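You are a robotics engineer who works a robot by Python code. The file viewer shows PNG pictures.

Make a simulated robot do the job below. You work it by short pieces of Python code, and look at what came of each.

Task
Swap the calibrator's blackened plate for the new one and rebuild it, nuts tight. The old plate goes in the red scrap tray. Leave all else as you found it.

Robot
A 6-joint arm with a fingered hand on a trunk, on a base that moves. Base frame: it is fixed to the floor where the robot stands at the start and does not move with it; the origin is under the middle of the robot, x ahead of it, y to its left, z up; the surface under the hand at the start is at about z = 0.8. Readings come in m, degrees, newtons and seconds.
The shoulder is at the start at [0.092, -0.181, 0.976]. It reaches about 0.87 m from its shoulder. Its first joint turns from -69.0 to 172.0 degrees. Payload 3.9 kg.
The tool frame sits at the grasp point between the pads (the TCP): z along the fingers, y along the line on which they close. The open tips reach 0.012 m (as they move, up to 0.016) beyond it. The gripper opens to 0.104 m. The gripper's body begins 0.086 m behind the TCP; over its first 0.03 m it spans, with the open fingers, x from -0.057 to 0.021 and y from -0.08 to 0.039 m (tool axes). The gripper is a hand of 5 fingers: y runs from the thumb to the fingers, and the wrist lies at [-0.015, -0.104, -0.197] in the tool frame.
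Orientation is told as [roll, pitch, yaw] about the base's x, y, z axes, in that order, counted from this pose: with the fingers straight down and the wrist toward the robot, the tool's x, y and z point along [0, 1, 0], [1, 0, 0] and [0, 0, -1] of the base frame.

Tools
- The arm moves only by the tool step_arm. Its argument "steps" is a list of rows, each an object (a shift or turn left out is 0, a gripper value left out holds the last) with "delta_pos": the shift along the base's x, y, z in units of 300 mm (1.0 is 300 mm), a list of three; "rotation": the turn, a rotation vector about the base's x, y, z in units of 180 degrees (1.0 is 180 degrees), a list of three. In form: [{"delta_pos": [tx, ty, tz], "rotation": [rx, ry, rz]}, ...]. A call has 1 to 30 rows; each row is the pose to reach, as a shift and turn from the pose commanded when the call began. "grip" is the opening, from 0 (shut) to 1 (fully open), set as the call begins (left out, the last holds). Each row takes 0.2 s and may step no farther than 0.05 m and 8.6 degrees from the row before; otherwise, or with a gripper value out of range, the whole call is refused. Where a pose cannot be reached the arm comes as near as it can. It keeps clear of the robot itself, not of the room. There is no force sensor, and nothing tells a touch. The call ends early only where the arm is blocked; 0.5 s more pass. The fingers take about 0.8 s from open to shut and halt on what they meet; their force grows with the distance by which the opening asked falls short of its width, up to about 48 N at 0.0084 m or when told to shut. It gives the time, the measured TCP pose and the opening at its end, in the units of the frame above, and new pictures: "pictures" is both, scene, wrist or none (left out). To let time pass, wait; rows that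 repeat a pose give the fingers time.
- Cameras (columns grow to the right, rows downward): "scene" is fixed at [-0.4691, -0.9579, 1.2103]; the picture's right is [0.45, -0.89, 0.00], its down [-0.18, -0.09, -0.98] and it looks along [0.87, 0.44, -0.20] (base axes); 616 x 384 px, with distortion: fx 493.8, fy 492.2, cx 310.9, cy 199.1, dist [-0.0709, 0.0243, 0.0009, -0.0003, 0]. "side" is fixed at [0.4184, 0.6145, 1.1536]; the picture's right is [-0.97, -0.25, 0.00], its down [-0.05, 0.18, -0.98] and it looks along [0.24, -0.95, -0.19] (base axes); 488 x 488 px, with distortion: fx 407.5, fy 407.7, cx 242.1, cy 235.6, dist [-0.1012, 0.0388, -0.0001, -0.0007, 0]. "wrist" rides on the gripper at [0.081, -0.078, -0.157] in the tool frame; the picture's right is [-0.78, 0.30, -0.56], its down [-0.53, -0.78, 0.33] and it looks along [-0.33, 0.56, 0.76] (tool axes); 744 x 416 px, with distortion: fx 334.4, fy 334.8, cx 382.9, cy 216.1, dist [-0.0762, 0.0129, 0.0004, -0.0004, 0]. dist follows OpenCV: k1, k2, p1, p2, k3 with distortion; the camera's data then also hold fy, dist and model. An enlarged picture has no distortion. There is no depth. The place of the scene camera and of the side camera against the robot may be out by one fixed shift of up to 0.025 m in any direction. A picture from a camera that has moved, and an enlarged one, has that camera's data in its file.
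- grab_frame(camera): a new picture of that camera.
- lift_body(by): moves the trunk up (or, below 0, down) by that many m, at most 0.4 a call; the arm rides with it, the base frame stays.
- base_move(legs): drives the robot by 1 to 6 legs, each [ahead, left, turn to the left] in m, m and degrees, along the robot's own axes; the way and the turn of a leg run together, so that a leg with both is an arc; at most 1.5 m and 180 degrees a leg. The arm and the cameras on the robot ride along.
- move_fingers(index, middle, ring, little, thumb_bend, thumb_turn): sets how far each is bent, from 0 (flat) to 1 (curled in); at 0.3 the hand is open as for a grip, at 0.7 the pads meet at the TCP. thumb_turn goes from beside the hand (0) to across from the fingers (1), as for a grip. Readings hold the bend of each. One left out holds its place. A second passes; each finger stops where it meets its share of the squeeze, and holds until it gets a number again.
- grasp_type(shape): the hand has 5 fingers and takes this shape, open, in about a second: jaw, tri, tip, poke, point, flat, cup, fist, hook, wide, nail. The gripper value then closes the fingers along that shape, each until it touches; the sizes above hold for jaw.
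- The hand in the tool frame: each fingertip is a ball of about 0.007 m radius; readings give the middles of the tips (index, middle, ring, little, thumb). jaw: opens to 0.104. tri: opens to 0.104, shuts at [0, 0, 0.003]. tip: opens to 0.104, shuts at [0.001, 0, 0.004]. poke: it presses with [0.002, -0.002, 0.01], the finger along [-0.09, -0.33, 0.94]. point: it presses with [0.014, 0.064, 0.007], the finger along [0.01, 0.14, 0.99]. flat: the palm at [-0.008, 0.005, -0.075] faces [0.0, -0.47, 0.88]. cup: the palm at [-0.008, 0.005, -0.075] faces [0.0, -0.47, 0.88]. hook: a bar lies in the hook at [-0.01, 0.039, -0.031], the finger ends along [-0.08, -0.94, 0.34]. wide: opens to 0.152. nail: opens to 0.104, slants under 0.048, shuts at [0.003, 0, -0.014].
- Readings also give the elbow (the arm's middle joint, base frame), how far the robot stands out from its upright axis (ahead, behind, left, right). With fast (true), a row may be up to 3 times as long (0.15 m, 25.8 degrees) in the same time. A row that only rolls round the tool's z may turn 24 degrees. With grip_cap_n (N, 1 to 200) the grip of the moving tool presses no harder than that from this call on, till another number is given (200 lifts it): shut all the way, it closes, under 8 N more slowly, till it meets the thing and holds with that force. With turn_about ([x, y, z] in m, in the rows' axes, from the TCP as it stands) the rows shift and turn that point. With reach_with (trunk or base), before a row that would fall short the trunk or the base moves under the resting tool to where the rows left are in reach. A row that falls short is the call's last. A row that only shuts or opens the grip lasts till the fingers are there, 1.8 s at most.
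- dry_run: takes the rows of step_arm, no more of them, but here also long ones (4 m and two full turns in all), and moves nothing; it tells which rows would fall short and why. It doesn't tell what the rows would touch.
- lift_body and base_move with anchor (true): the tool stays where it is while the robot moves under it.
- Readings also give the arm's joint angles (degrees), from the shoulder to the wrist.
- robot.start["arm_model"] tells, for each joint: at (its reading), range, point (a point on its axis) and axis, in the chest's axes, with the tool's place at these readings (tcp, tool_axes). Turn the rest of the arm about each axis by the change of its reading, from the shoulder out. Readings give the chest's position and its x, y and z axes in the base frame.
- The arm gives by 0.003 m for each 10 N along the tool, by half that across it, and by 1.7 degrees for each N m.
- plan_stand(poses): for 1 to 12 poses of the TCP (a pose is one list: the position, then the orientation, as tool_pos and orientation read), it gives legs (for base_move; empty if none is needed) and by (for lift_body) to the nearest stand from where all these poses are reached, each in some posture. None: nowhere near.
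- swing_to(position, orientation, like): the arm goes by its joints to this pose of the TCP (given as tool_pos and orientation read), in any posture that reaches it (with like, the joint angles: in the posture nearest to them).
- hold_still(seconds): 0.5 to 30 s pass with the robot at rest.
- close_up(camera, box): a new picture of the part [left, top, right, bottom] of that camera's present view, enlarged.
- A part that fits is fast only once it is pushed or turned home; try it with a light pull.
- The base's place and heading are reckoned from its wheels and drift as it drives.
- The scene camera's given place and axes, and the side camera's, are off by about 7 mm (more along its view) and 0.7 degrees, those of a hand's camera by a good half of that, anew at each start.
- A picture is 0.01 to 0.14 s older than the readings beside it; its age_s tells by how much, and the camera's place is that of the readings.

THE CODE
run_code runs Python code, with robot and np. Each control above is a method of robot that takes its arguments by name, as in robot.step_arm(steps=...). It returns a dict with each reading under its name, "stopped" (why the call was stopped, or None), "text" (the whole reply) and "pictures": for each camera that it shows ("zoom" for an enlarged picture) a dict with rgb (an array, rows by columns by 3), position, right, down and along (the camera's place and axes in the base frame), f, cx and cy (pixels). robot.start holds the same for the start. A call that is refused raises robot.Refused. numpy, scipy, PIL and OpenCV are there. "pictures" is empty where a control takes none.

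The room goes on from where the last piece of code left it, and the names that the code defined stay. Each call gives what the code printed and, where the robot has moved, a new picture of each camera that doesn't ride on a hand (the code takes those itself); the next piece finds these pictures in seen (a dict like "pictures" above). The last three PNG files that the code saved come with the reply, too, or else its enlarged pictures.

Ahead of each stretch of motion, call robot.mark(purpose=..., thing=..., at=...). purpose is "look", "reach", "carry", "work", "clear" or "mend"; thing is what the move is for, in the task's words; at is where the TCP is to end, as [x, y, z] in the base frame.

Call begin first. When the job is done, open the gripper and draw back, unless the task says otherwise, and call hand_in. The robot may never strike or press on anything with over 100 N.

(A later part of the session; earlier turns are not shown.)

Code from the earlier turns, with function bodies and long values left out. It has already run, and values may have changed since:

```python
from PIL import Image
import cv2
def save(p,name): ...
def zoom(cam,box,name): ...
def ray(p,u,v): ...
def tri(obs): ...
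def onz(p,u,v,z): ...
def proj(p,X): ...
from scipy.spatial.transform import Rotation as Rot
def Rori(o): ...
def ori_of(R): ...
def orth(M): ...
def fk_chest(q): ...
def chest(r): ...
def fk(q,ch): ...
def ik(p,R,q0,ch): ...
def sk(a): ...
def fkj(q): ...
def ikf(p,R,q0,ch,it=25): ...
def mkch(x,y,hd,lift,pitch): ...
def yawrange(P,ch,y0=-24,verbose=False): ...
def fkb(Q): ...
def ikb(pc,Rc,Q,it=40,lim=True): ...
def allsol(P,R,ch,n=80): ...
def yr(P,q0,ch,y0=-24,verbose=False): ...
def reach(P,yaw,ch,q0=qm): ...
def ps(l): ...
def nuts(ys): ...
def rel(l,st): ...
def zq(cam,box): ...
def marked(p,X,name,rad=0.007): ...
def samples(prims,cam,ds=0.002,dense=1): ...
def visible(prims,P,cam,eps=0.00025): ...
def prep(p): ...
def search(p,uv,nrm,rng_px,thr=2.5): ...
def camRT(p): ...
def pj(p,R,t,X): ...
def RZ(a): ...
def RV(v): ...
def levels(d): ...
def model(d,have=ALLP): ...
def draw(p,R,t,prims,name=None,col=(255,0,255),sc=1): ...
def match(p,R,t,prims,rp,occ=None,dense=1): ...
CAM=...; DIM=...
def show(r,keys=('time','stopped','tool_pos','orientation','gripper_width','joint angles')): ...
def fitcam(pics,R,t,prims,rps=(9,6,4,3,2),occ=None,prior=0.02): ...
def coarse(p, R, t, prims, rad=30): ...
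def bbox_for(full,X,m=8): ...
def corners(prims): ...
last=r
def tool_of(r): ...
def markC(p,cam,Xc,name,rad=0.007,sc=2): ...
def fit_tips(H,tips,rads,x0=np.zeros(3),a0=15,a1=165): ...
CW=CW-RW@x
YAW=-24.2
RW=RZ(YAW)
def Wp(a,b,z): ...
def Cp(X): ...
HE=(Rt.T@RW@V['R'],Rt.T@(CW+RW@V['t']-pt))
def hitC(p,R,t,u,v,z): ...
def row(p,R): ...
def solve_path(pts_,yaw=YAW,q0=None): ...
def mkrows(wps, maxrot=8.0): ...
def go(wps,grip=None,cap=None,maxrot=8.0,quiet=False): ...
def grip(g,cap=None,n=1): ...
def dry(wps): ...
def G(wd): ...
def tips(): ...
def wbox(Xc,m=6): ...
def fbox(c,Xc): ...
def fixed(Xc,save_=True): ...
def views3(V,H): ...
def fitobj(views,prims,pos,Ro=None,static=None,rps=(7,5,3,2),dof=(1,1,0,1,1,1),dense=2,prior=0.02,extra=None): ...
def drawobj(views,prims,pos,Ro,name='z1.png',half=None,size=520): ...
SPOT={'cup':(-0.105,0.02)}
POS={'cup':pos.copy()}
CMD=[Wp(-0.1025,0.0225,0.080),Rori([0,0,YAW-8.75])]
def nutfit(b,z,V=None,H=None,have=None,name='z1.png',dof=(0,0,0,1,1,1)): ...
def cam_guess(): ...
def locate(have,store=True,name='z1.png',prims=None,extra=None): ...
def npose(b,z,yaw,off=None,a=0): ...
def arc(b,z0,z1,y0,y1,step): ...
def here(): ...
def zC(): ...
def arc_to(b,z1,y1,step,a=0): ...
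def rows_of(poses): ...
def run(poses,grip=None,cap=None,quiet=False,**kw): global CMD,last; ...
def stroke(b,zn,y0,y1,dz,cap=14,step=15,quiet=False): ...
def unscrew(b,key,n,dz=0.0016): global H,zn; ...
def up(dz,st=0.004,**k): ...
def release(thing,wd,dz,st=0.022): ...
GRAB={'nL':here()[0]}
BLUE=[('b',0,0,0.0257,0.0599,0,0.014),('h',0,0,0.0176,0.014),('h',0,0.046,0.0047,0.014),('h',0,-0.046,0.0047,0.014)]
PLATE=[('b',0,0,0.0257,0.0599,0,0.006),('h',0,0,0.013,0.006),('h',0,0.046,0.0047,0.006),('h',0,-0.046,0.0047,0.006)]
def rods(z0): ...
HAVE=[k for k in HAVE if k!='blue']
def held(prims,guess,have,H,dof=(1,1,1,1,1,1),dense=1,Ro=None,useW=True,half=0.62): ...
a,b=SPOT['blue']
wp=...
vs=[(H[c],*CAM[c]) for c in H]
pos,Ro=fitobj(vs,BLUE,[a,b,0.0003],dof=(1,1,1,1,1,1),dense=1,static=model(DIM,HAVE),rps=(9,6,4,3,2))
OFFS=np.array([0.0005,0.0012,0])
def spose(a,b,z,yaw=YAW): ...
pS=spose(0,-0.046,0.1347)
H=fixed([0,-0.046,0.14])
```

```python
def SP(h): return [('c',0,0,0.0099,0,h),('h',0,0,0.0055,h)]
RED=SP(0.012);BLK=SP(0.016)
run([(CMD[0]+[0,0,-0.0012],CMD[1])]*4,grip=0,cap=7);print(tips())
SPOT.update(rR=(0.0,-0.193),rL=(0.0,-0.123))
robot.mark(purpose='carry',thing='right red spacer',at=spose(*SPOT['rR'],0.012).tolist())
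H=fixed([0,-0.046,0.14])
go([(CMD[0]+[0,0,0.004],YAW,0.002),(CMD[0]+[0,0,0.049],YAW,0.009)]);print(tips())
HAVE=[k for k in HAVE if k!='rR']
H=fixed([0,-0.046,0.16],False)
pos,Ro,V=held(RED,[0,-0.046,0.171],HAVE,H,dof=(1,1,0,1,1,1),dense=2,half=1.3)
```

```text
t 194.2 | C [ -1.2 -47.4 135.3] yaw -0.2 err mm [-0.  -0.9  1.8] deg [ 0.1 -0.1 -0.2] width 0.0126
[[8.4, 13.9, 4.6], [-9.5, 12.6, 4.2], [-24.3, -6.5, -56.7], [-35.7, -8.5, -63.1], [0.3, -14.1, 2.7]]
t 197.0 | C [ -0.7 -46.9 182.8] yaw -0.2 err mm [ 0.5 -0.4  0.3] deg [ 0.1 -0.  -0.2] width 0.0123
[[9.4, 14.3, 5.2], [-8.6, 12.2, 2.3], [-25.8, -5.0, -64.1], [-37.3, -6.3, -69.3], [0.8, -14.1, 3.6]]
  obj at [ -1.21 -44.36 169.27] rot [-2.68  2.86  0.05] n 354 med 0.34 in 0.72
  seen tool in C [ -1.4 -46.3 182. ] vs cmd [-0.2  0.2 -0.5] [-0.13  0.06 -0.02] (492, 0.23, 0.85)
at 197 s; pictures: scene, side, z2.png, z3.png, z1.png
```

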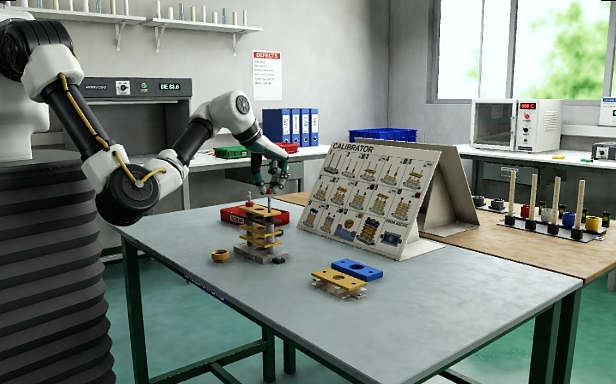

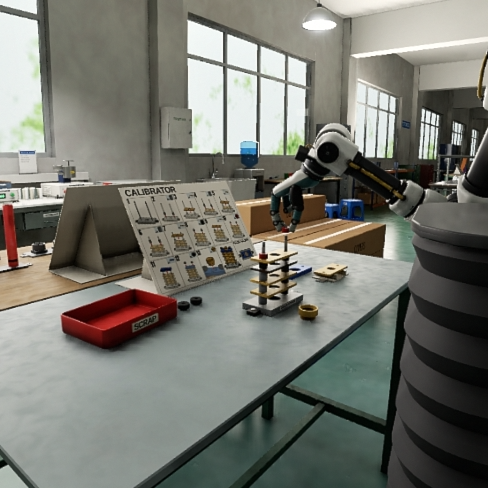

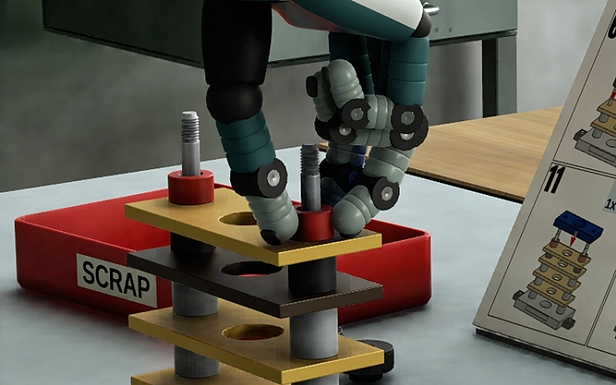

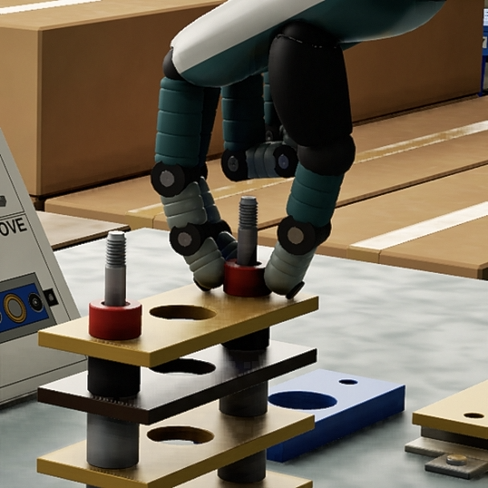

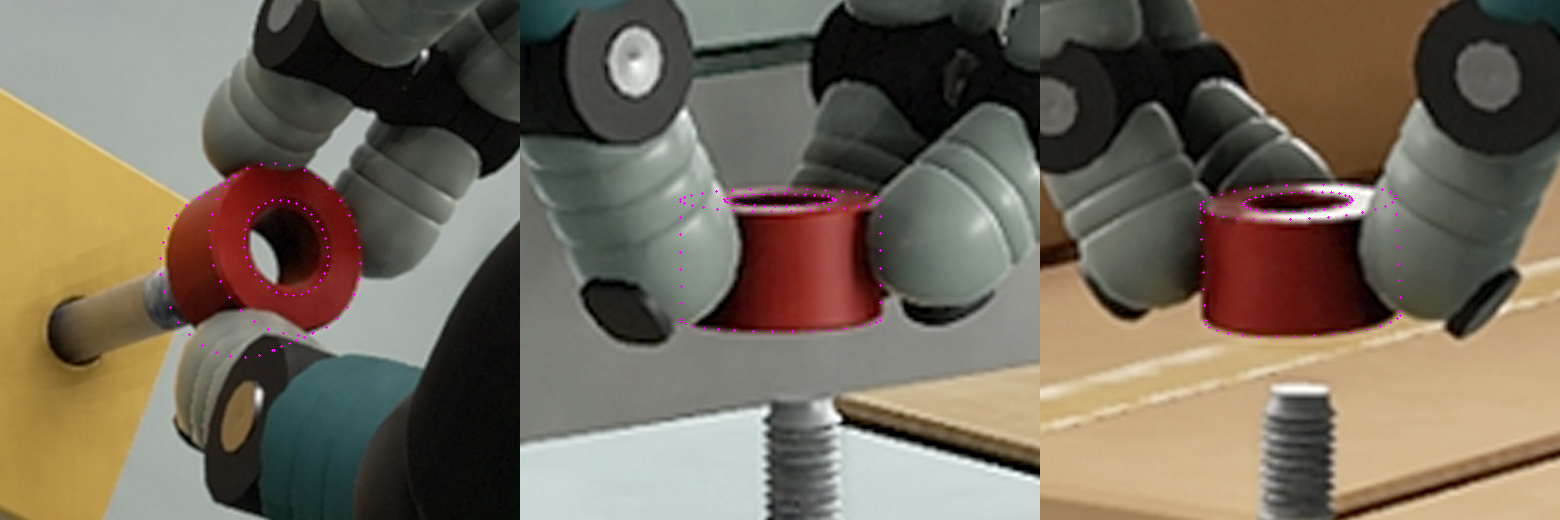

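```python
def place_small(key,thing,dz,via,inhand):
    a,b=SPOT[key];p=Wp(a-inhand[0],b-inhand[1],dz)
    robot.mark(purpose='carry',thing=thing,at=p.tolist())
    go(via+[(p+[0,0,0.028],YAW,0.03),(p+[0,0,0.006],YAW,0.011),(p,YAW,0.003)]);GRAB[key]=here()[0]
ih=pos-Cp(V['seen'][1]);print(ih)
place_small('rR','right red spacer',-ih[2]+0.0001,[(Wp(0.035,-0.12,0.175),YAW,0.028),(Wp(0.015,-0.18,0.09),YAW,0.035)],ih)
release('right red spacer',0.033,0.035)
H=fixed([*SPOT['rR'],0.01],False);vs=[(H[c],*CAM[c]) for c in H];pos,Ro=fitobj(vs,RED,[*SPOT['rR'],0],dof=(0,0,0,1,1,1),static=model(DIM,HAVE));drawobj(vs,RED,pos,Ro,'z2.png',half=1.5);POS['rR']=pos
OFFS=np.array([0.0012,0.0006,0])
pS=spose(0,0.046,0.1339)
robot.mark(purpose='reach',thing='left red spacer',at=pS.tolist())
go([(Wp(0.03,-0.15,0.16),YAW,0.035),(Wp(0.03,-0.07,0.19),YAW,0.03),(pS+[0,0,0.05],YAW,0.03),(pS+[0,0,0.012],YAW,0.019),(pS,YAW,0.006)])
V=locate(HAVE);H=fixed([0,0.046,0.14],False);save(H['side'],'z3.png')
```

```text
[ 0.0002  0.0019 -0.0127]
t 200.1 | C [  -0.6 -195.7   14.1] yaw -0.2 err mm [-0.4 -0.8  1.2] deg [ 0.1 -0.  -0.2] width 0.0112
t 202.2 | C [  -1.9 -194.    46.6] yaw -0.2 err mm [-1.7  0.9 -1.3] deg [ 0.1 -0.  -0.2] width 0.031
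  obj at [  -1.04 -193.17   -0.15] rot [0. 0. 0.] n 373 med 0.33 in 0.86
t 205.6 | C [  1.   45.  134.4] yaw -0.2 err mm [1.6 0.2 0.5] deg [ 0.1 -0.1 -0.2] width 0.0311
  seen tool in C [  0.4  45.7 134.5] vs cmd [1.  0.9 0.6] [-0.2  -0.18 -0.04] (571, 0.39, 0.76)
at 206 s; pictures: scene, side, z2.png, z1.png, z3.png
```

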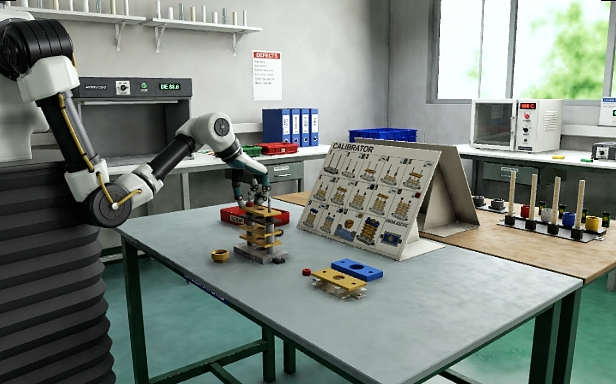

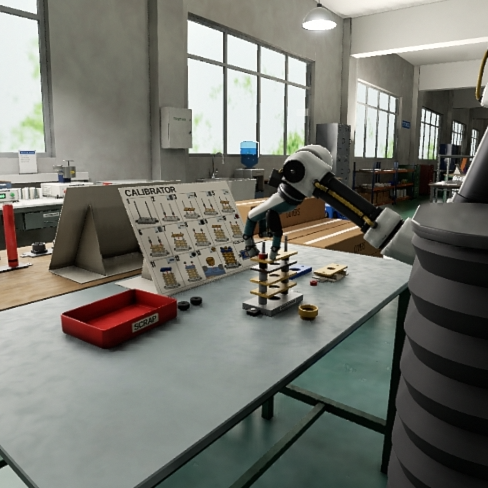

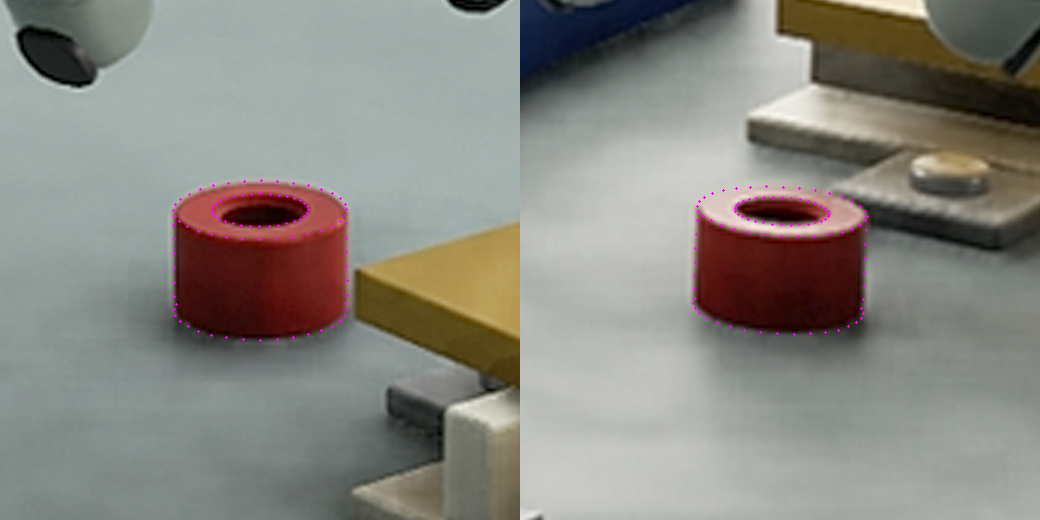

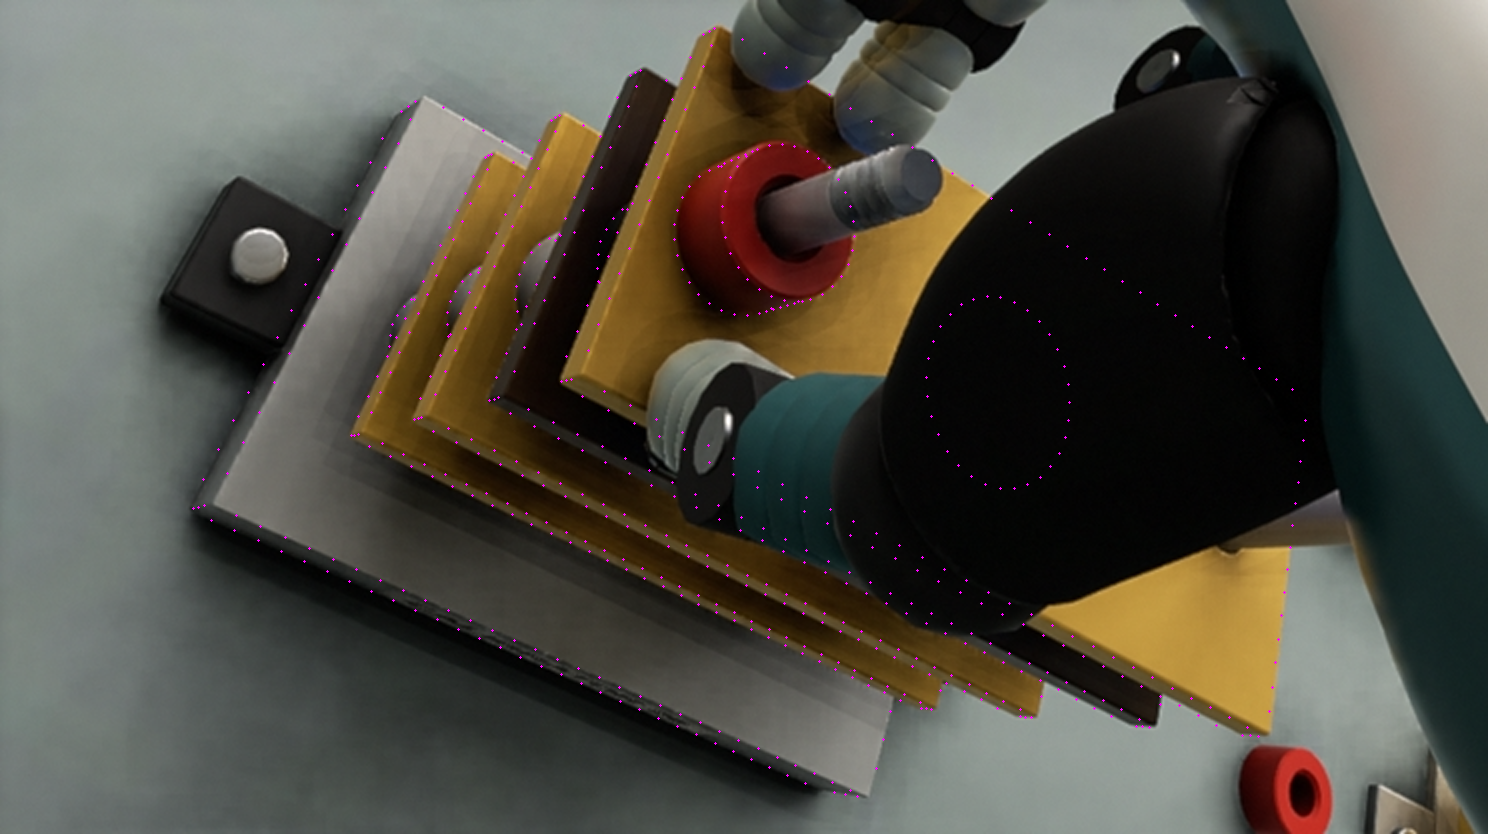

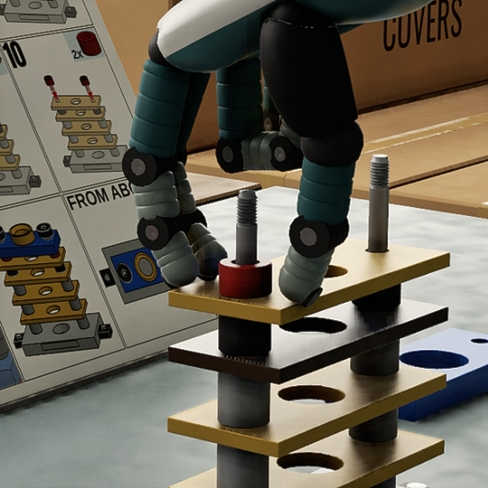

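```python
run(here(),grip=0,cap=7.5);print(tips())
robot.mark(purpose='carry',thing='left red spacer',at=spose(*SPOT['rL'],0.012).tolist())
go([(CMD[0]+[0,0,0.004],YAW,0.002),(CMD[0]+[0,0,0.049],YAW,0.009)]);print(tips())
HAVE=[k for k in HAVE if k!='rL']
H=fixed([0,0.046,0.16],False)
pos,Ro,V=held(RED,[0,0.046,0.170],HAVE,H,dof=(1,1,0,1,1,1),dense=2,half=1.3)
ih=pos-Cp(V['seen'][1]);print(ih)
assert abs(ih[2]+0.0127)<0.002 and np.linalg.norm(ih[:2])<0.004
place_small('rL','left red spacer',-ih[2]+0.0001,[(Wp(0.03,-0.04,0.19),YAW,0.028),(Wp(0.02,-0.12,0.17),YAW,0.03),(Wp(0.005,-0.125,0.09),YAW,0.035)],ih)
release('left red spacer',0.033,0.035)
H=fixed([*SPOT['rL'],0.01],False);vs=[(H[c],*CAM[c]) for c in H];pos,Ro=fitobj(vs,RED,[*SPOT['rL'],0],dof=(0,0,0,1,1,1),static=model(DIM,HAVE));drawobj(vs,RED,pos,Ro,'z2.png',half=1.5);POS['rL']=pos
```

```text
t 206.4 | C [  0.5  45.1 134.3] yaw -0.2 err mm [1.1 0.3 0.4] deg [ 0.1 -0.1 -0.2] width 0.0246
[[8.9, 19.5, 4.3], [-8.9, 14.6, 3.3], [-25.4, -7.8, -56.3], [-36.1, -7.9, -61.7], [-0.4, -22.7, 3.4]]
t 208.3 | C [ -0.   44.  181.5] yaw -0.1 err mm [ 0.6 -0.8 -1.4] deg [ 0.1  0.2 -0.1] width 0.0079
[[9.9, 13.8, 4.0], [-8.7, 4.0, 4.6], [-25.3, -7.3, -56.7], [-36.3, -7.8, -63.7], [-0.1, -13.2, 2.9]]
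  obj at [ -0.24  48.39 171.39] rot [0.3  2.66 0.  ] n 293 med 0.78 in 0.51
  seen tool in C [  0.4  45.1 182.3] vs cmd [ 1.   0.3 -0.6] [-0.22  0.08 -0.06] (546, 0.23, 0.85)
[-0.0007  0.0032 -0.0109]
t 212.0 | C [  -0.4 -126.5   12.6] yaw -0.2 err mm [-1.1 -0.3  1.6] deg [-0.1 -0.1 -0.2] width 0.0
t 213.8 | C [   0.4 -125.7   46.1] yaw -0.2 err mm [-0.3  0.5  0.1] deg [-0.1 -0.1 -0.2] width 0.0331
  obj at [   2.8  -120.82   -0.57] rot [0. 0. 0.] n 90 med 0.46 in 0.61
at 214 s; pictures: scene, side, z1.png, z2.png
```

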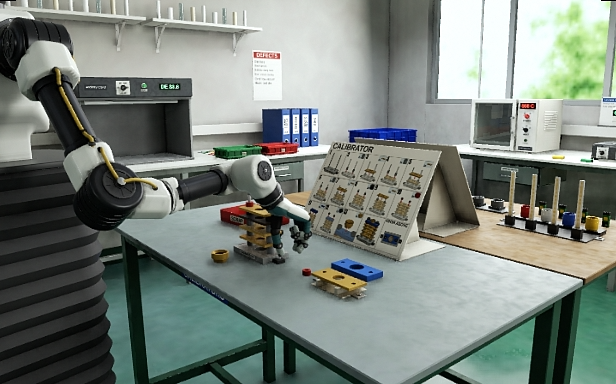

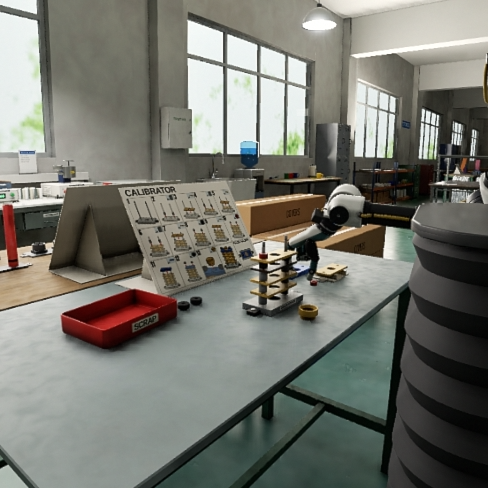

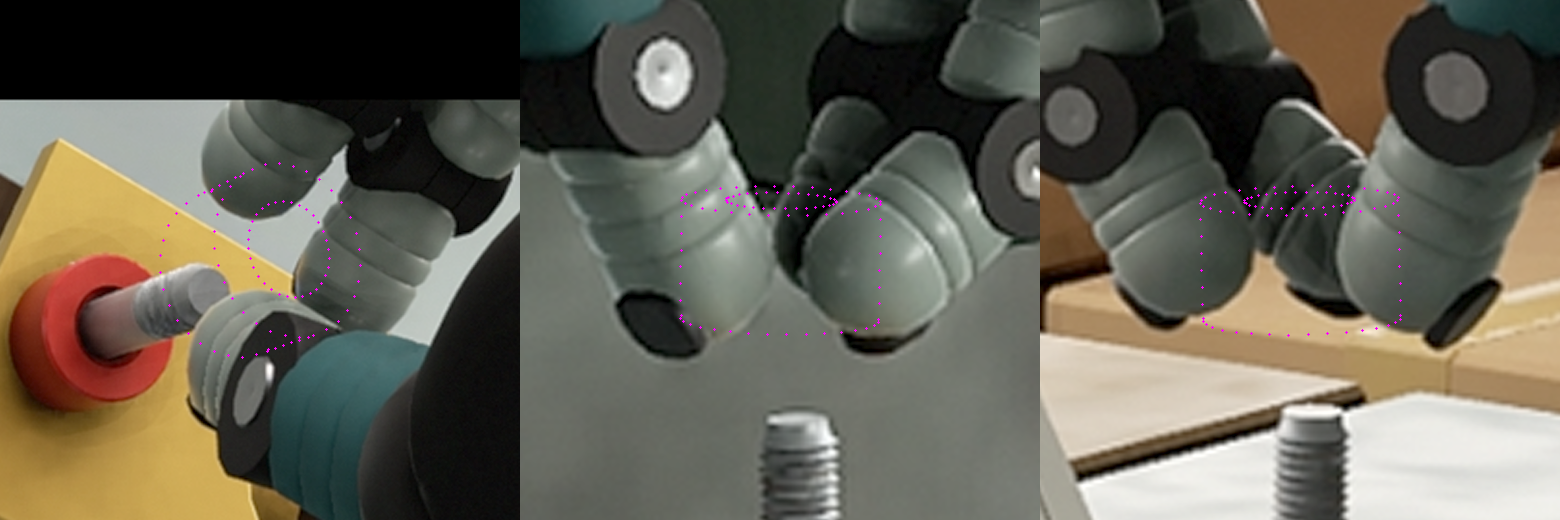

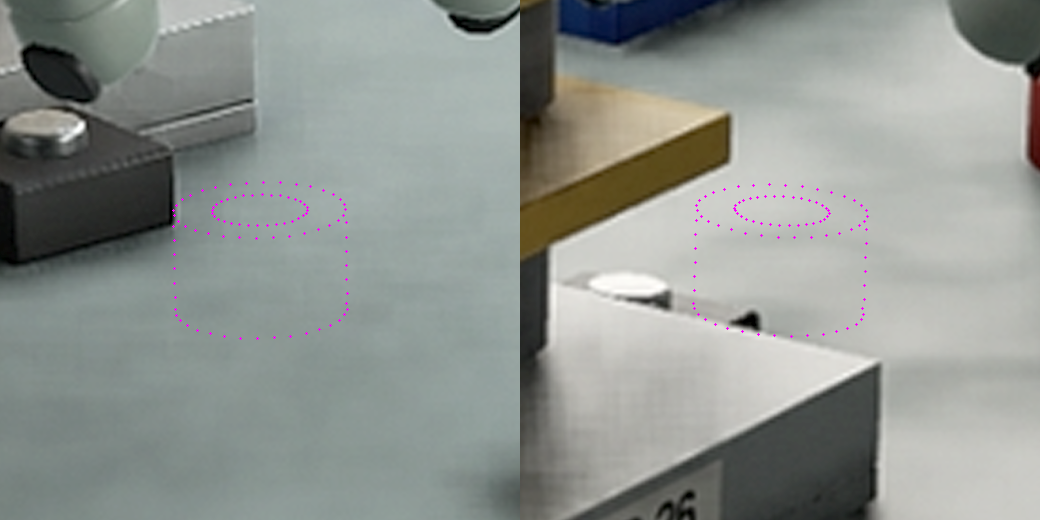

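```python
HAVE.append('rL')
pS=spose(0,0.046,0.1343)
robot.mark(purpose='mend',thing='left red spacer',at=pS.tolist())
go([(Wp(0.02,-0.125,0.165),YAW,0.035),(Wp(0.03,-0.06,0.192),YAW,0.03),(pS+[0,0,0.05],YAW,0.03),(pS+[0,0,0.012],YAW,0.019),(pS,YAW,0.006)],grip=G(0.031))
V=locate(HAVE,name=None)
def pinch(cap,lo,hi,n=3):
    run(here()*n,grip=0,cap=cap);print(tips())
    if not lo<last['gripper_width']<hi: raise RuntimeError('grip width %.4f'%last['gripper_width'])
pinch(9,0.009,0.017)
H=fixed([0,0.046,0.14])
robot.mark(purpose='carry',thing='left red spacer',at=spose(*SPOT['rL'],0.012).tolist())
go([(CMD[0]+[0,0,0.004],YAW,0.002),(CMD[0]+[0,0,0.049],YAW,0.009)]);print(tips())
HAVE=[k for k in HAVE if k!='rL']
H=fixed([0,0.046,0.16],False)
pos,Ro,V=held(RED,[0,0.046,0.170],HAVE,H,dof=(1,1,0,1,1,1),dense=2,half=1.3)
ih=pos-Cp(V['seen'][1]);print(ih)
```

```text
t 217.2 | C [ -0.7  44.4 134.6] yaw -0.2 err mm [-0.1 -0.4  0.3] deg [ 0.   0.  -0.2] width 0.0325
  seen tool in C [  0.1  45.6 134.7] vs cmd [0.7 0.8 0.4] [-0.26  0.02 -0.04] (564, 0.31, 0.76)
t 218.3 | C [ -0.3  44.9 136.2] yaw -0.2 err mm [0.3 0.1 1.9] deg [-0.  -0.1 -0.2] width 0.0077
[[8.7, 13.1, 5.0], [-9.2, 11.9, 5.1], [-24.9, -7.6, -56.2], [-36.0, -7.9, -62.7], [0.9, -16.3, 4.3]]
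Traceback (most recent call last):
  File "code52", line 10, in <module>
    pinch(9,0.009,0.017)
    ~~~~~^^^^^^^^^^^^^^^
  File "code52", line 9, in pinch
    if not lo<last['gripper_width']<hi: raise RuntimeError('grip width %.4f'%last['gripper_width'])
                                        ^^^^^^^^^^^^^^^^^^^^^^^^^^^^^^^^^^^^^^^^^^^^^^^^^^^^^^^^^^^
RuntimeError: grip width 0.0077
at 218 s; pictures: scene, side, 425_zoom.png
```

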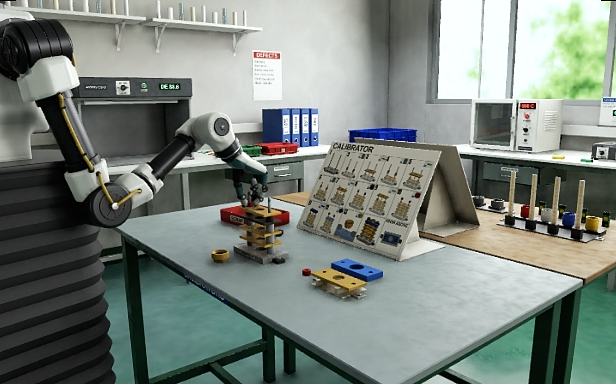

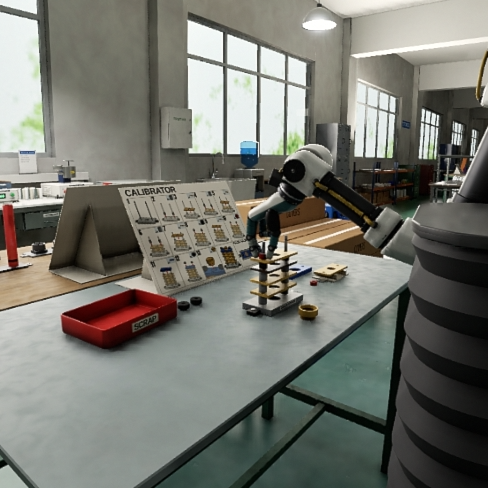

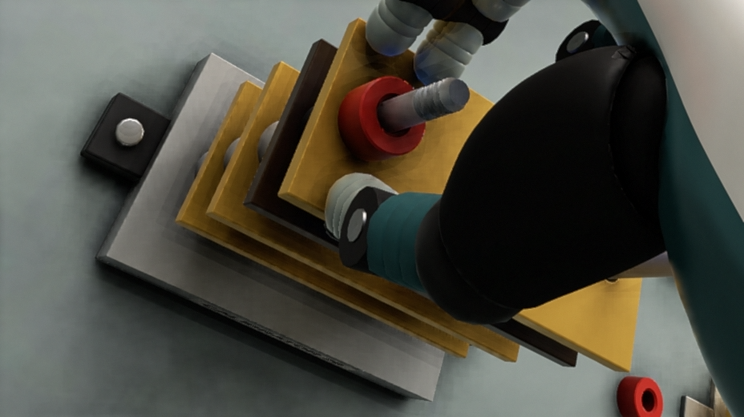

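```python
H=fixed([0,0.046,0.135],False)
def wzoom(Xc,r=0.03):
    Xc=np.array(Xc);return zq('wrist',wbox(np.array([Xc+[i*r,j*r,0] for i in(-1,1) for j in(-1,1)]),0))
p=wzoom([0,0.046,0.13]);R,t=cam_guess()
vs=[(H[c],*CAM[c]) for c in H];pos,Ro=fitobj(vs,RED,[0,0.046,0.122],dof=(1,1,0,1,1,1));drawobj([(p,R,t)]+vs,RED,pos,Ro,half=1.6)
```

```text
obj at [ -0.03  46.04 122.3 ] rot [-0.31  0.25 -0.  ] n 337 med 0.39 in 0.72
at 218 s; pictures: z1.png
```

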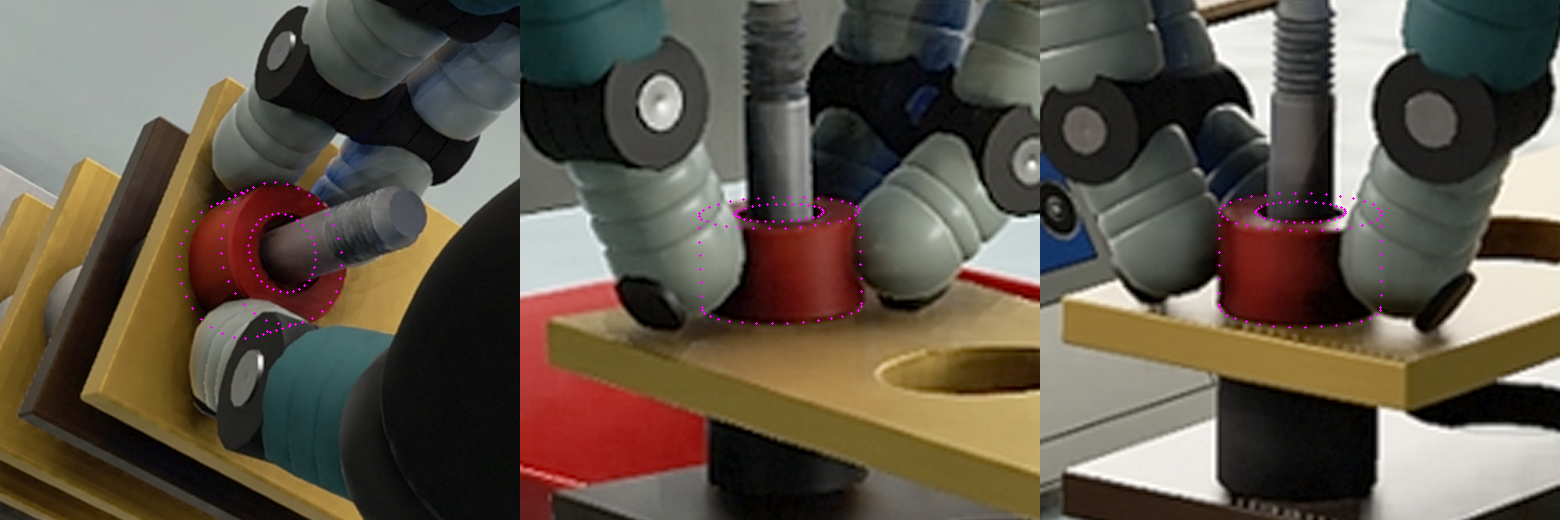

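```python
robot.mark(purpose='carry',thing='left red spacer',at=spose(*SPOT['rL'],0.0135).tolist())
go([(CMD[0]+[0,0,0.004],YAW,0.0015),(CMD[0]+[0,0,0.049],YAW,0.009)]);print(tips())
HAVE=[k for k in HAVE if k!='rL']
H=fixed([0,0.046,0.16],False)
pos,Ro,V=held(RED,[0,0.046,0.170],HAVE,H,dof=(1,1,0,1,1,1),dense=2,half=1.3)
ih=pos-Cp(V['seen'][1]);print(ih)
```

```text
t 220.5 | C [  0.4  44.  184. ] yaw -0.2 err mm [ 1.  -0.8  0.7] deg [ 0.   0.  -0.2] width 0.0099
[[8.8, 13.0, 5.1], [-9.0, 11.7, 4.4], [-24.5, -4.9, -64.3], [-37.1, -5.0, -69.5], [0.3, -13.0, 2.2]]
  obj at [ -1.61  46.78 170.66] rot [ 1.75  5.48 -0.03] n 342 med 0.52 in 0.65
  seen tool in C [ -0.   45.3 183.2] vs cmd [ 0.6  0.5 -0.1] [-0.24  0.   -0.04] (550, 0.24, 0.83)
[-0.0016  0.0014 -0.0125]
at 221 s; pictures: scene, side, z1.png
```

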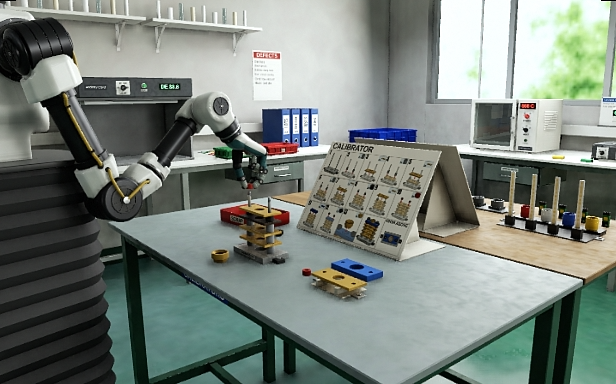

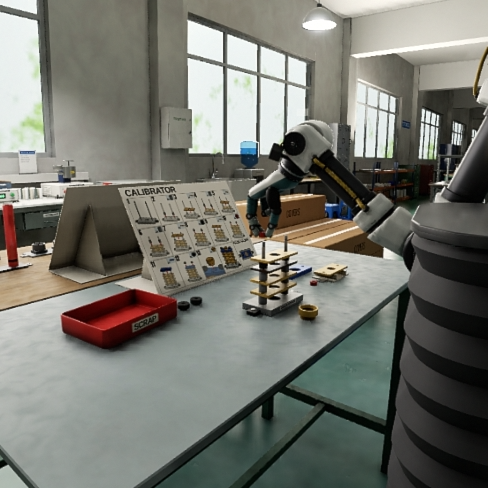

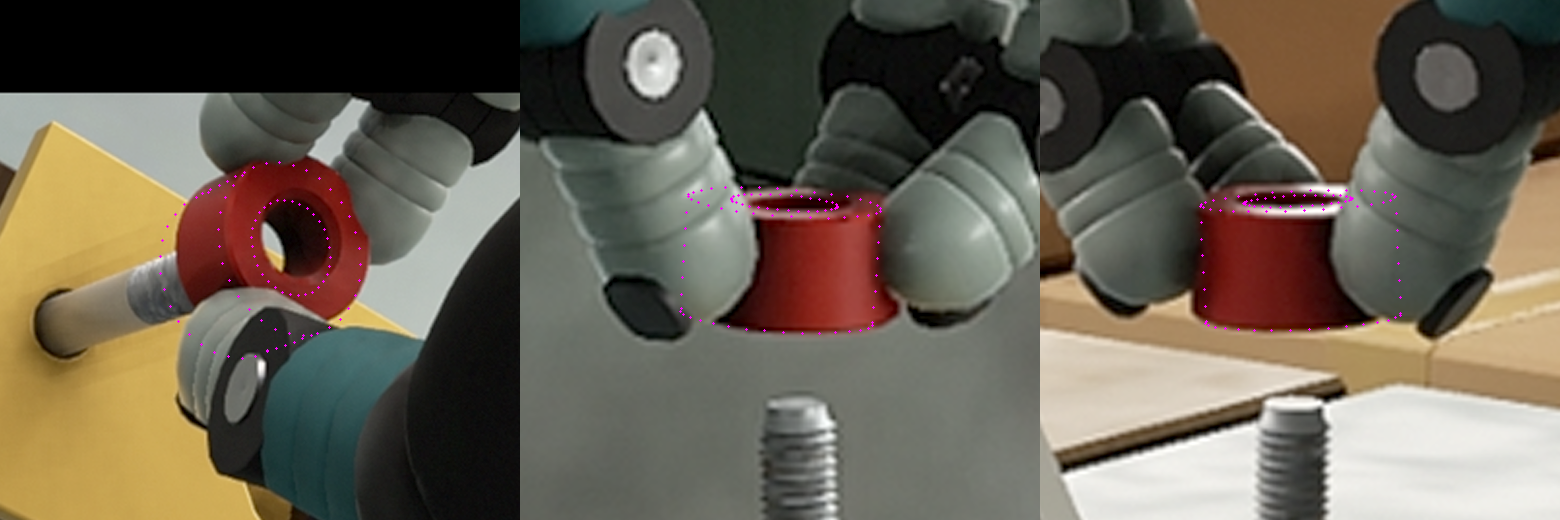

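```python
pos,Ro=fitobj([(V['pics'][0],V['R'],V['t'])]+[(H[c],*CAM[c]) for c in H],RED,[0,0.0455,0.1706],dof=(1,1,0,1,1,1),rps=(9,6,4,3,2))
ih=pos-Cp(V['seen'][1]);print(ih)
place_small('rL','left red spacer',0.0130,[(Wp(0.03,-0.04,0.19),YAW,0.028),(Wp(0.02,-0.12,0.17),YAW,0.03),(Wp(0.005,-0.125,0.09),YAW,0.035)],ih)
release('left red spacer',0.033,0.035)
H=fixed([*SPOT['rL'],0.01],False);vs=[(H[c],*CAM[c]) for c in H];pos,Ro=fitobj(vs,RED,[*SPOT['rL'],0],dof=(0,0,0,1,1,1),static=model(DIM,HAVE));drawobj(vs,RED,pos,Ro,'z2.png',half=1.5);POS['rL']=pos
```

```text
obj at [ -1.13  46.06 170.61] rot [ 1.37  5.05 -0.03] n 459 med 0.58 in 0.59
[-0.0011  0.0007 -0.0126]
t 224.1 | C [   1.7 -123.5   13.6] yaw -0.2 err mm [0.6 0.2 0.6] deg [ 0.   0.  -0.2] width 0.0115
t 226.2 | C [   0.8 -124.3   47.7] yaw -0.2 err mm [-0.3 -0.6 -0.3] deg [-0.1  0.  -0.2] width 0.0348
  obj at [   1.18 -123.33   -0.14] rot [0. 0. 0.] n 374 med 0.26 in 0.87
at 226 s; pictures: scene, side, z2.png
```

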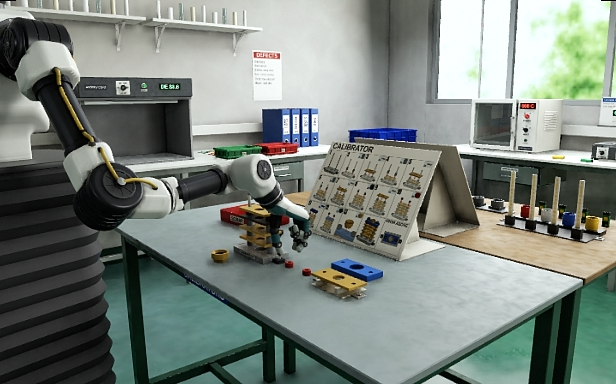

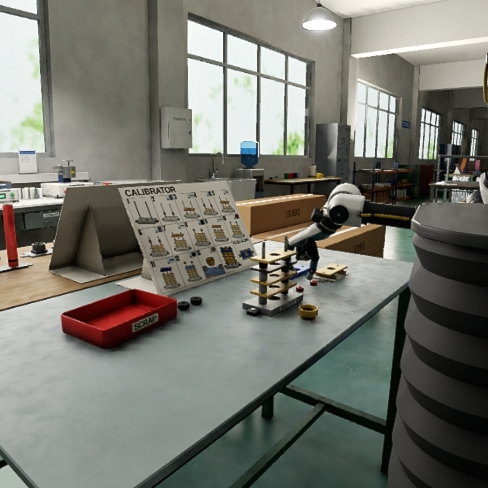

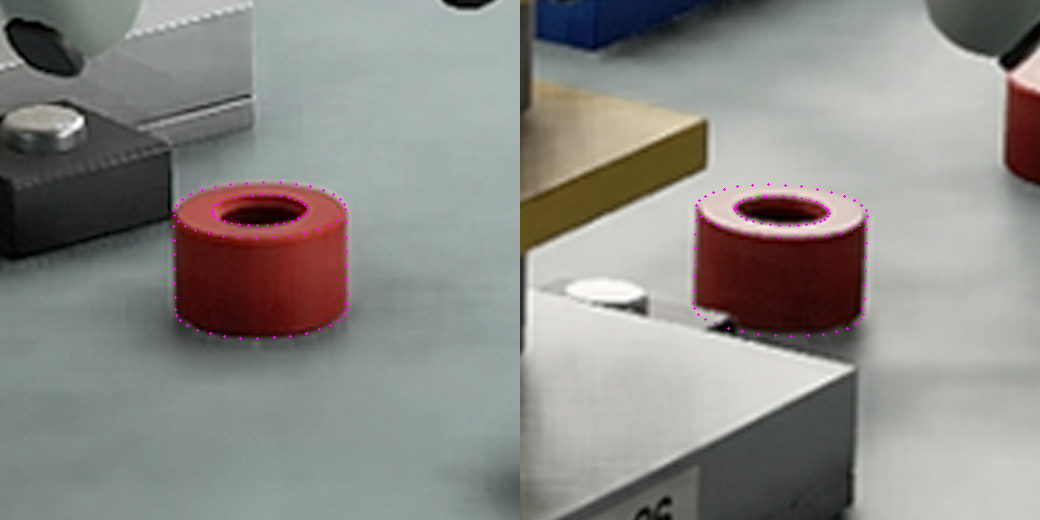

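```python
pP=Wp(0,0,0.1228)
robot.mark(purpose='reach',thing='top brass plate',at=pP.tolist())
def fingers(**k):
    global last
    last=robot.move_fingers(**k);print('t',last['time'],'bend',last['bend'],'width',last['gripper_width'],tips(),last['stopped'])
fingers(index=0.44,middle=0.44,ring=0.33,little=0.33,thumb_bend=0.44)
go([(Wp(0.02,-0.125,0.165),YAW,0.035),(Wp(0.02,-0.07,0.192),YAW,0.03),(Wp(0,0,0.185),YAW,0.025),(Wp(0,0,0.15),YAW,0.018)],cap=20);print(tips())
H=fixed([0,0,0.16]);V=locate(HAVE)
```

```text
t 227.5 bend [0.44, 0.46, 0.89, 0.9, 0.44, 1.0] width 0.0676 [[6.1, 40.9, 4.5], [-10.8, 38.9, 4.5], [-27.1, -4.7, -45.2], [-38.1, -6.5, -52.4], [-1.8, -41.3, 3.5]] None
t 230.5 | C [ -0.1   0.1 149.3] yaw -0.3 err mm [-0.1  0.1 -0.7] deg [ 0.   0.1 -0.3] width 0.0675
[[6.1, 40.9, 4.5], [-11.0, 40.9, 3.5], [-26.8, 35.2, -6.3], [-38.4, 17.5, -21.2], [-1.8, -41.3, 3.5]]
  seen tool in C [ -0.1   0.5 149.1] vs cmd [-0.1  0.5 -0.9] [-0.1   0.07 -0.01] (493, 0.31, 0.8)
at 230 s; pictures: scene, side, z2.png, z3.png, z1.png
```

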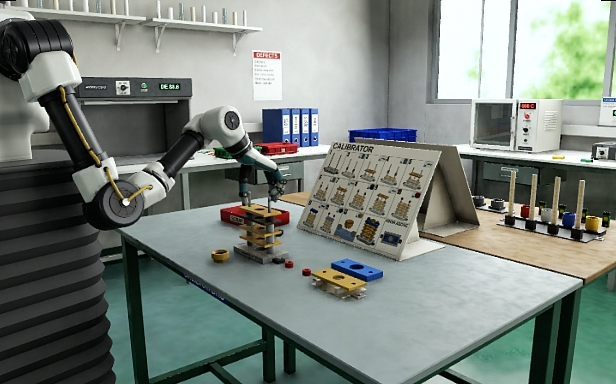

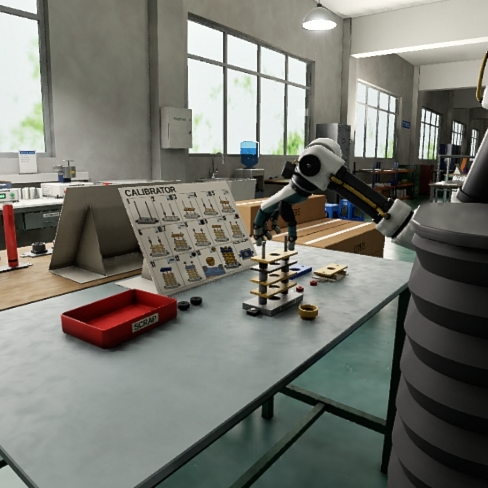

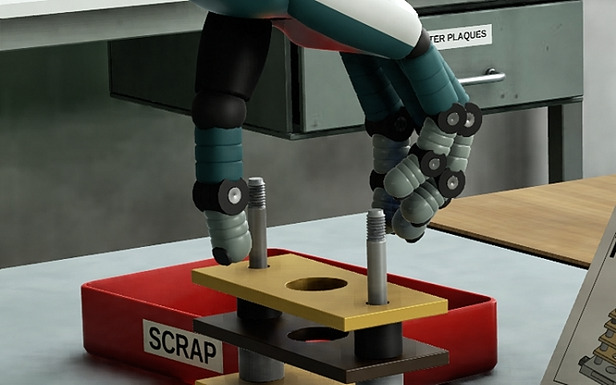

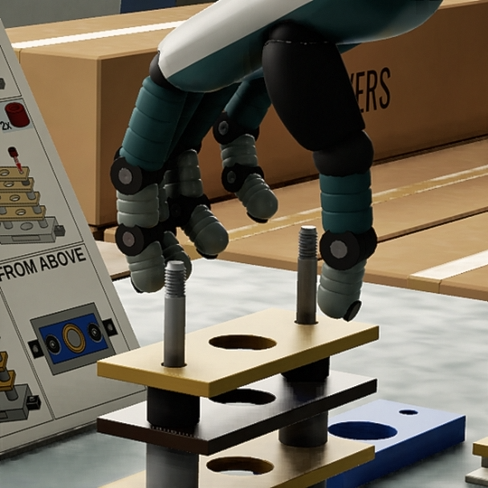

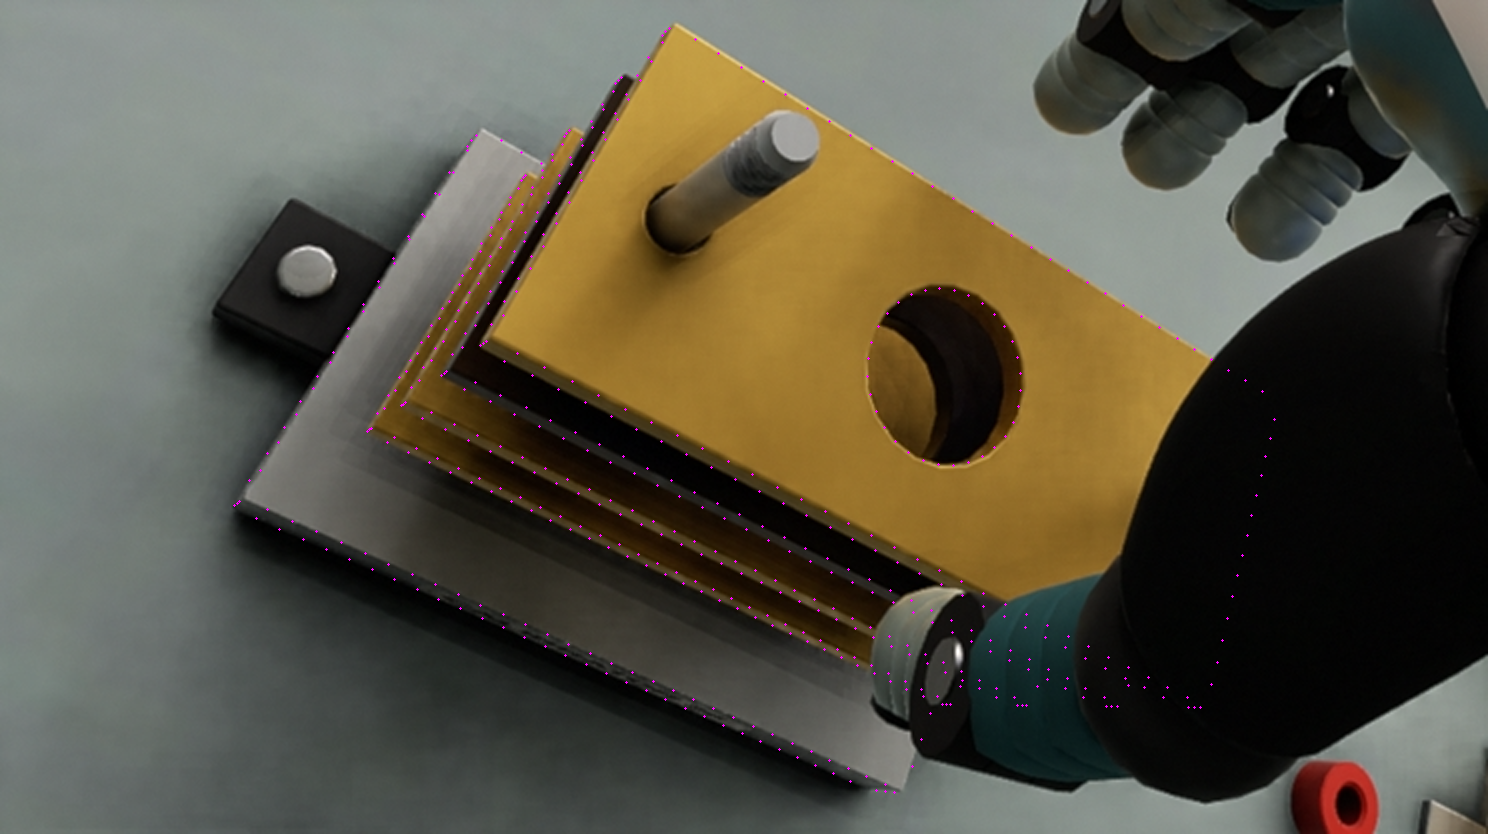

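```python
pP=Wp(0,0.0018,0.1222)
go([(Wp(0,0.0018,0.13),YAW,0.005),(pP,YAW,0.004)]);print(tips())
V=locate(HAVE,name=None)
fingers(index=0.7,middle=0.7,thumb_bend=0.7)
H=fixed([0,0,0.13],False);HAVE=[k for k in HAVE if k!='p4']
pos,Ro,V=held(PLATE,[0,0,0.116],HAVE,H)
```

```text
t 232.4 | C [  0.2   2.1 122. ] yaw -0.3 err mm [ 0.2  0.3 -0.2] deg [ 0.   0.  -0.3] width 0.0675
[[6.1, 40.9, 4.5], [-11.0, 40.9, 3.5], [-26.8, 55.8, 0.3], [-40.0, 35.9, -14.4], [-1.8, -41.3, 3.5]]
  seen tool in C [  0.    2.4 121.6] vs cmd [ 0.   0.6 -0.6] [-0.17  0.03 -0.04] (466, 0.33, 0.82)
t 233.7 bend [0.46, 0.47, 0.33, 0.4, 0.63, 1.0] width 0.0478 [[9.3, 34.9, 6.8], [-13.2, 32.6, 9.4], [-26.8, 55.8, 0.3], [-41.9, 48.6, -14.5], [-2.5, -26.9, 4.5]] None
  obj at [  0.68  -0.07 116.37] rot [-0.08 -1.81 -0.07] n 421 med 0.28 in 0.86
  seen tool in C [ -3.1   2.7 123. ] vs cmd [-3.1  0.9  0.8] [-0.15  0.2  -0.09] (368, 0.27, 0.82)
at 234 s; pictures: scene, side, z1.png
```

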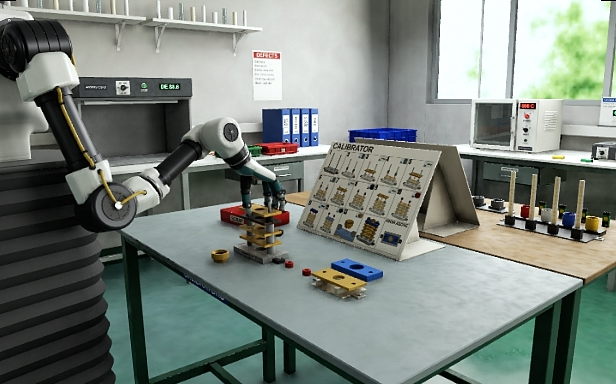

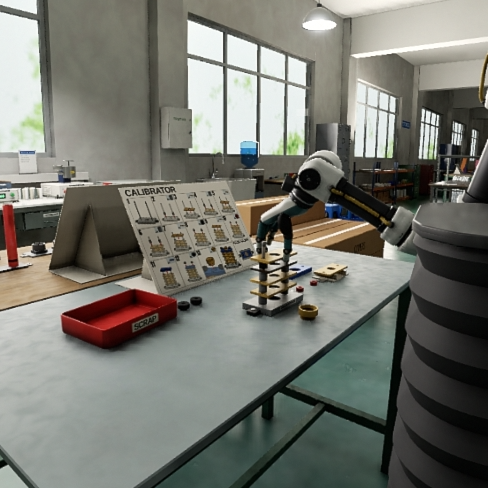

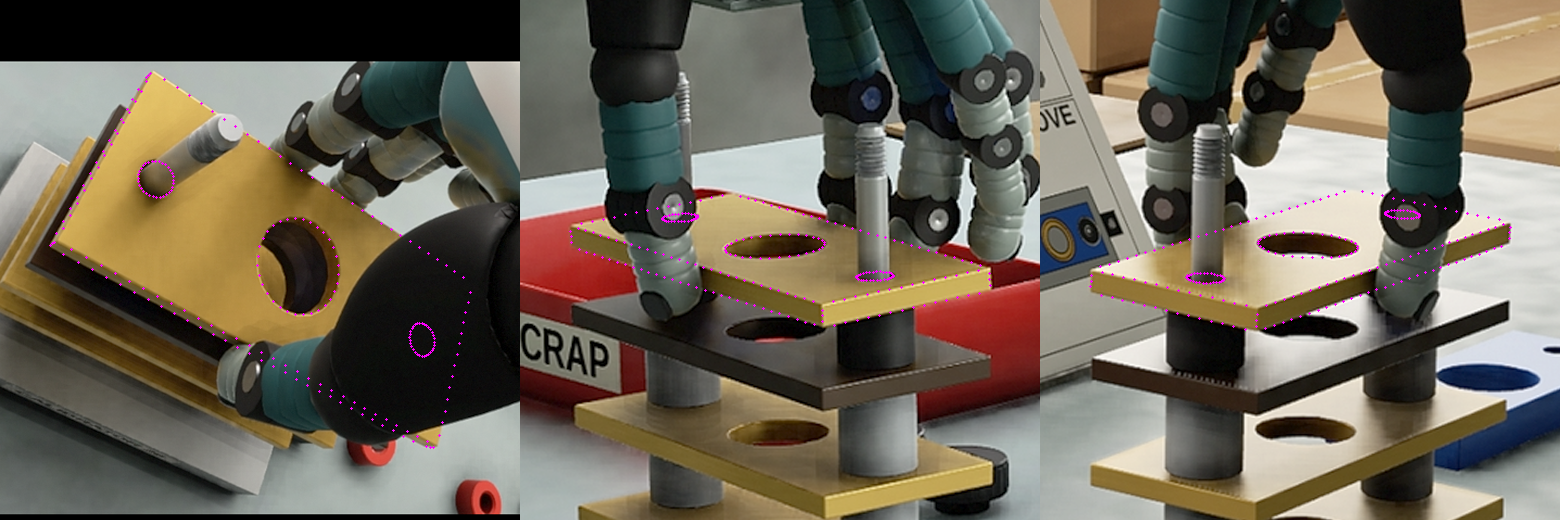

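```python
print(last['text'])
def crop(p,cam,Xc,r,size=700):
    R,t=cam;uv=pj(p,R,t,np.array([Xc]))[0];h=p['f']*r/((np.array(Xc)-t)@R[:,2]);k=size/(2*h)
    M=np.array([[k,0,size/2-k*uv[0]],[0,k,size/2-k*uv[1]]]);im=cv2.warpAffine(p['rgb'],M,(size,size),flags=cv2.INTER_CUBIC)
    return (255*(im/255.)**0.75).astype(np.uint8)
def look(Xc,r=0.05,name='z1.png',H=None):
    H=H or fixed(Xc,False);Image.fromarray(np.hstack([crop(H[c],CAM[c],Xc,r) for c in H])).save(name);return H
H=look([0,0,0.13],0.06)
save(wzoom([0.01,0,0.125],0.035),'z2.png')
```

```text
time: 233.7
tool_pos: [0.5708, -0.2878, 0.9221]
orientation: [0.0, 0.2, -24.5]
gripper_width: 0.0478
shape: fingers
bend: [0.46, 0.47, 0.33, 0.4, 0.63, 1.0]
fingertips: [[0.0093, 0.0349, 0.0068], [-0.0132, 0.0326, 0.0094], [-0.0268, 0.0558, 0.0003], [-0.0419, 0.0486, -0.0145], [-0.0025, -0.0269, 0.0045]]
joint angles: [7.4, 14.1, 0.0, 112.8, 4.8, -83.9, 16.5]
elbow: [0.2068, -0.1674, 0.9874]
trunk travel left (down, up): [-0.405, 0.052]
robot x, y, heading: [0.1797, 0.1131, -11.8]
stands out: [0.525, 0.311, 0.284, 0.377]
chest position: [0.151, 0.114, 1.3011]
chest axes: [[0.979, -0.2038, -0.0072], [0.2038, 0.979, 0.002], [0.0066, -0.0035, 1.0]]
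at 234 s; pictures: z1.png, z2.png
```

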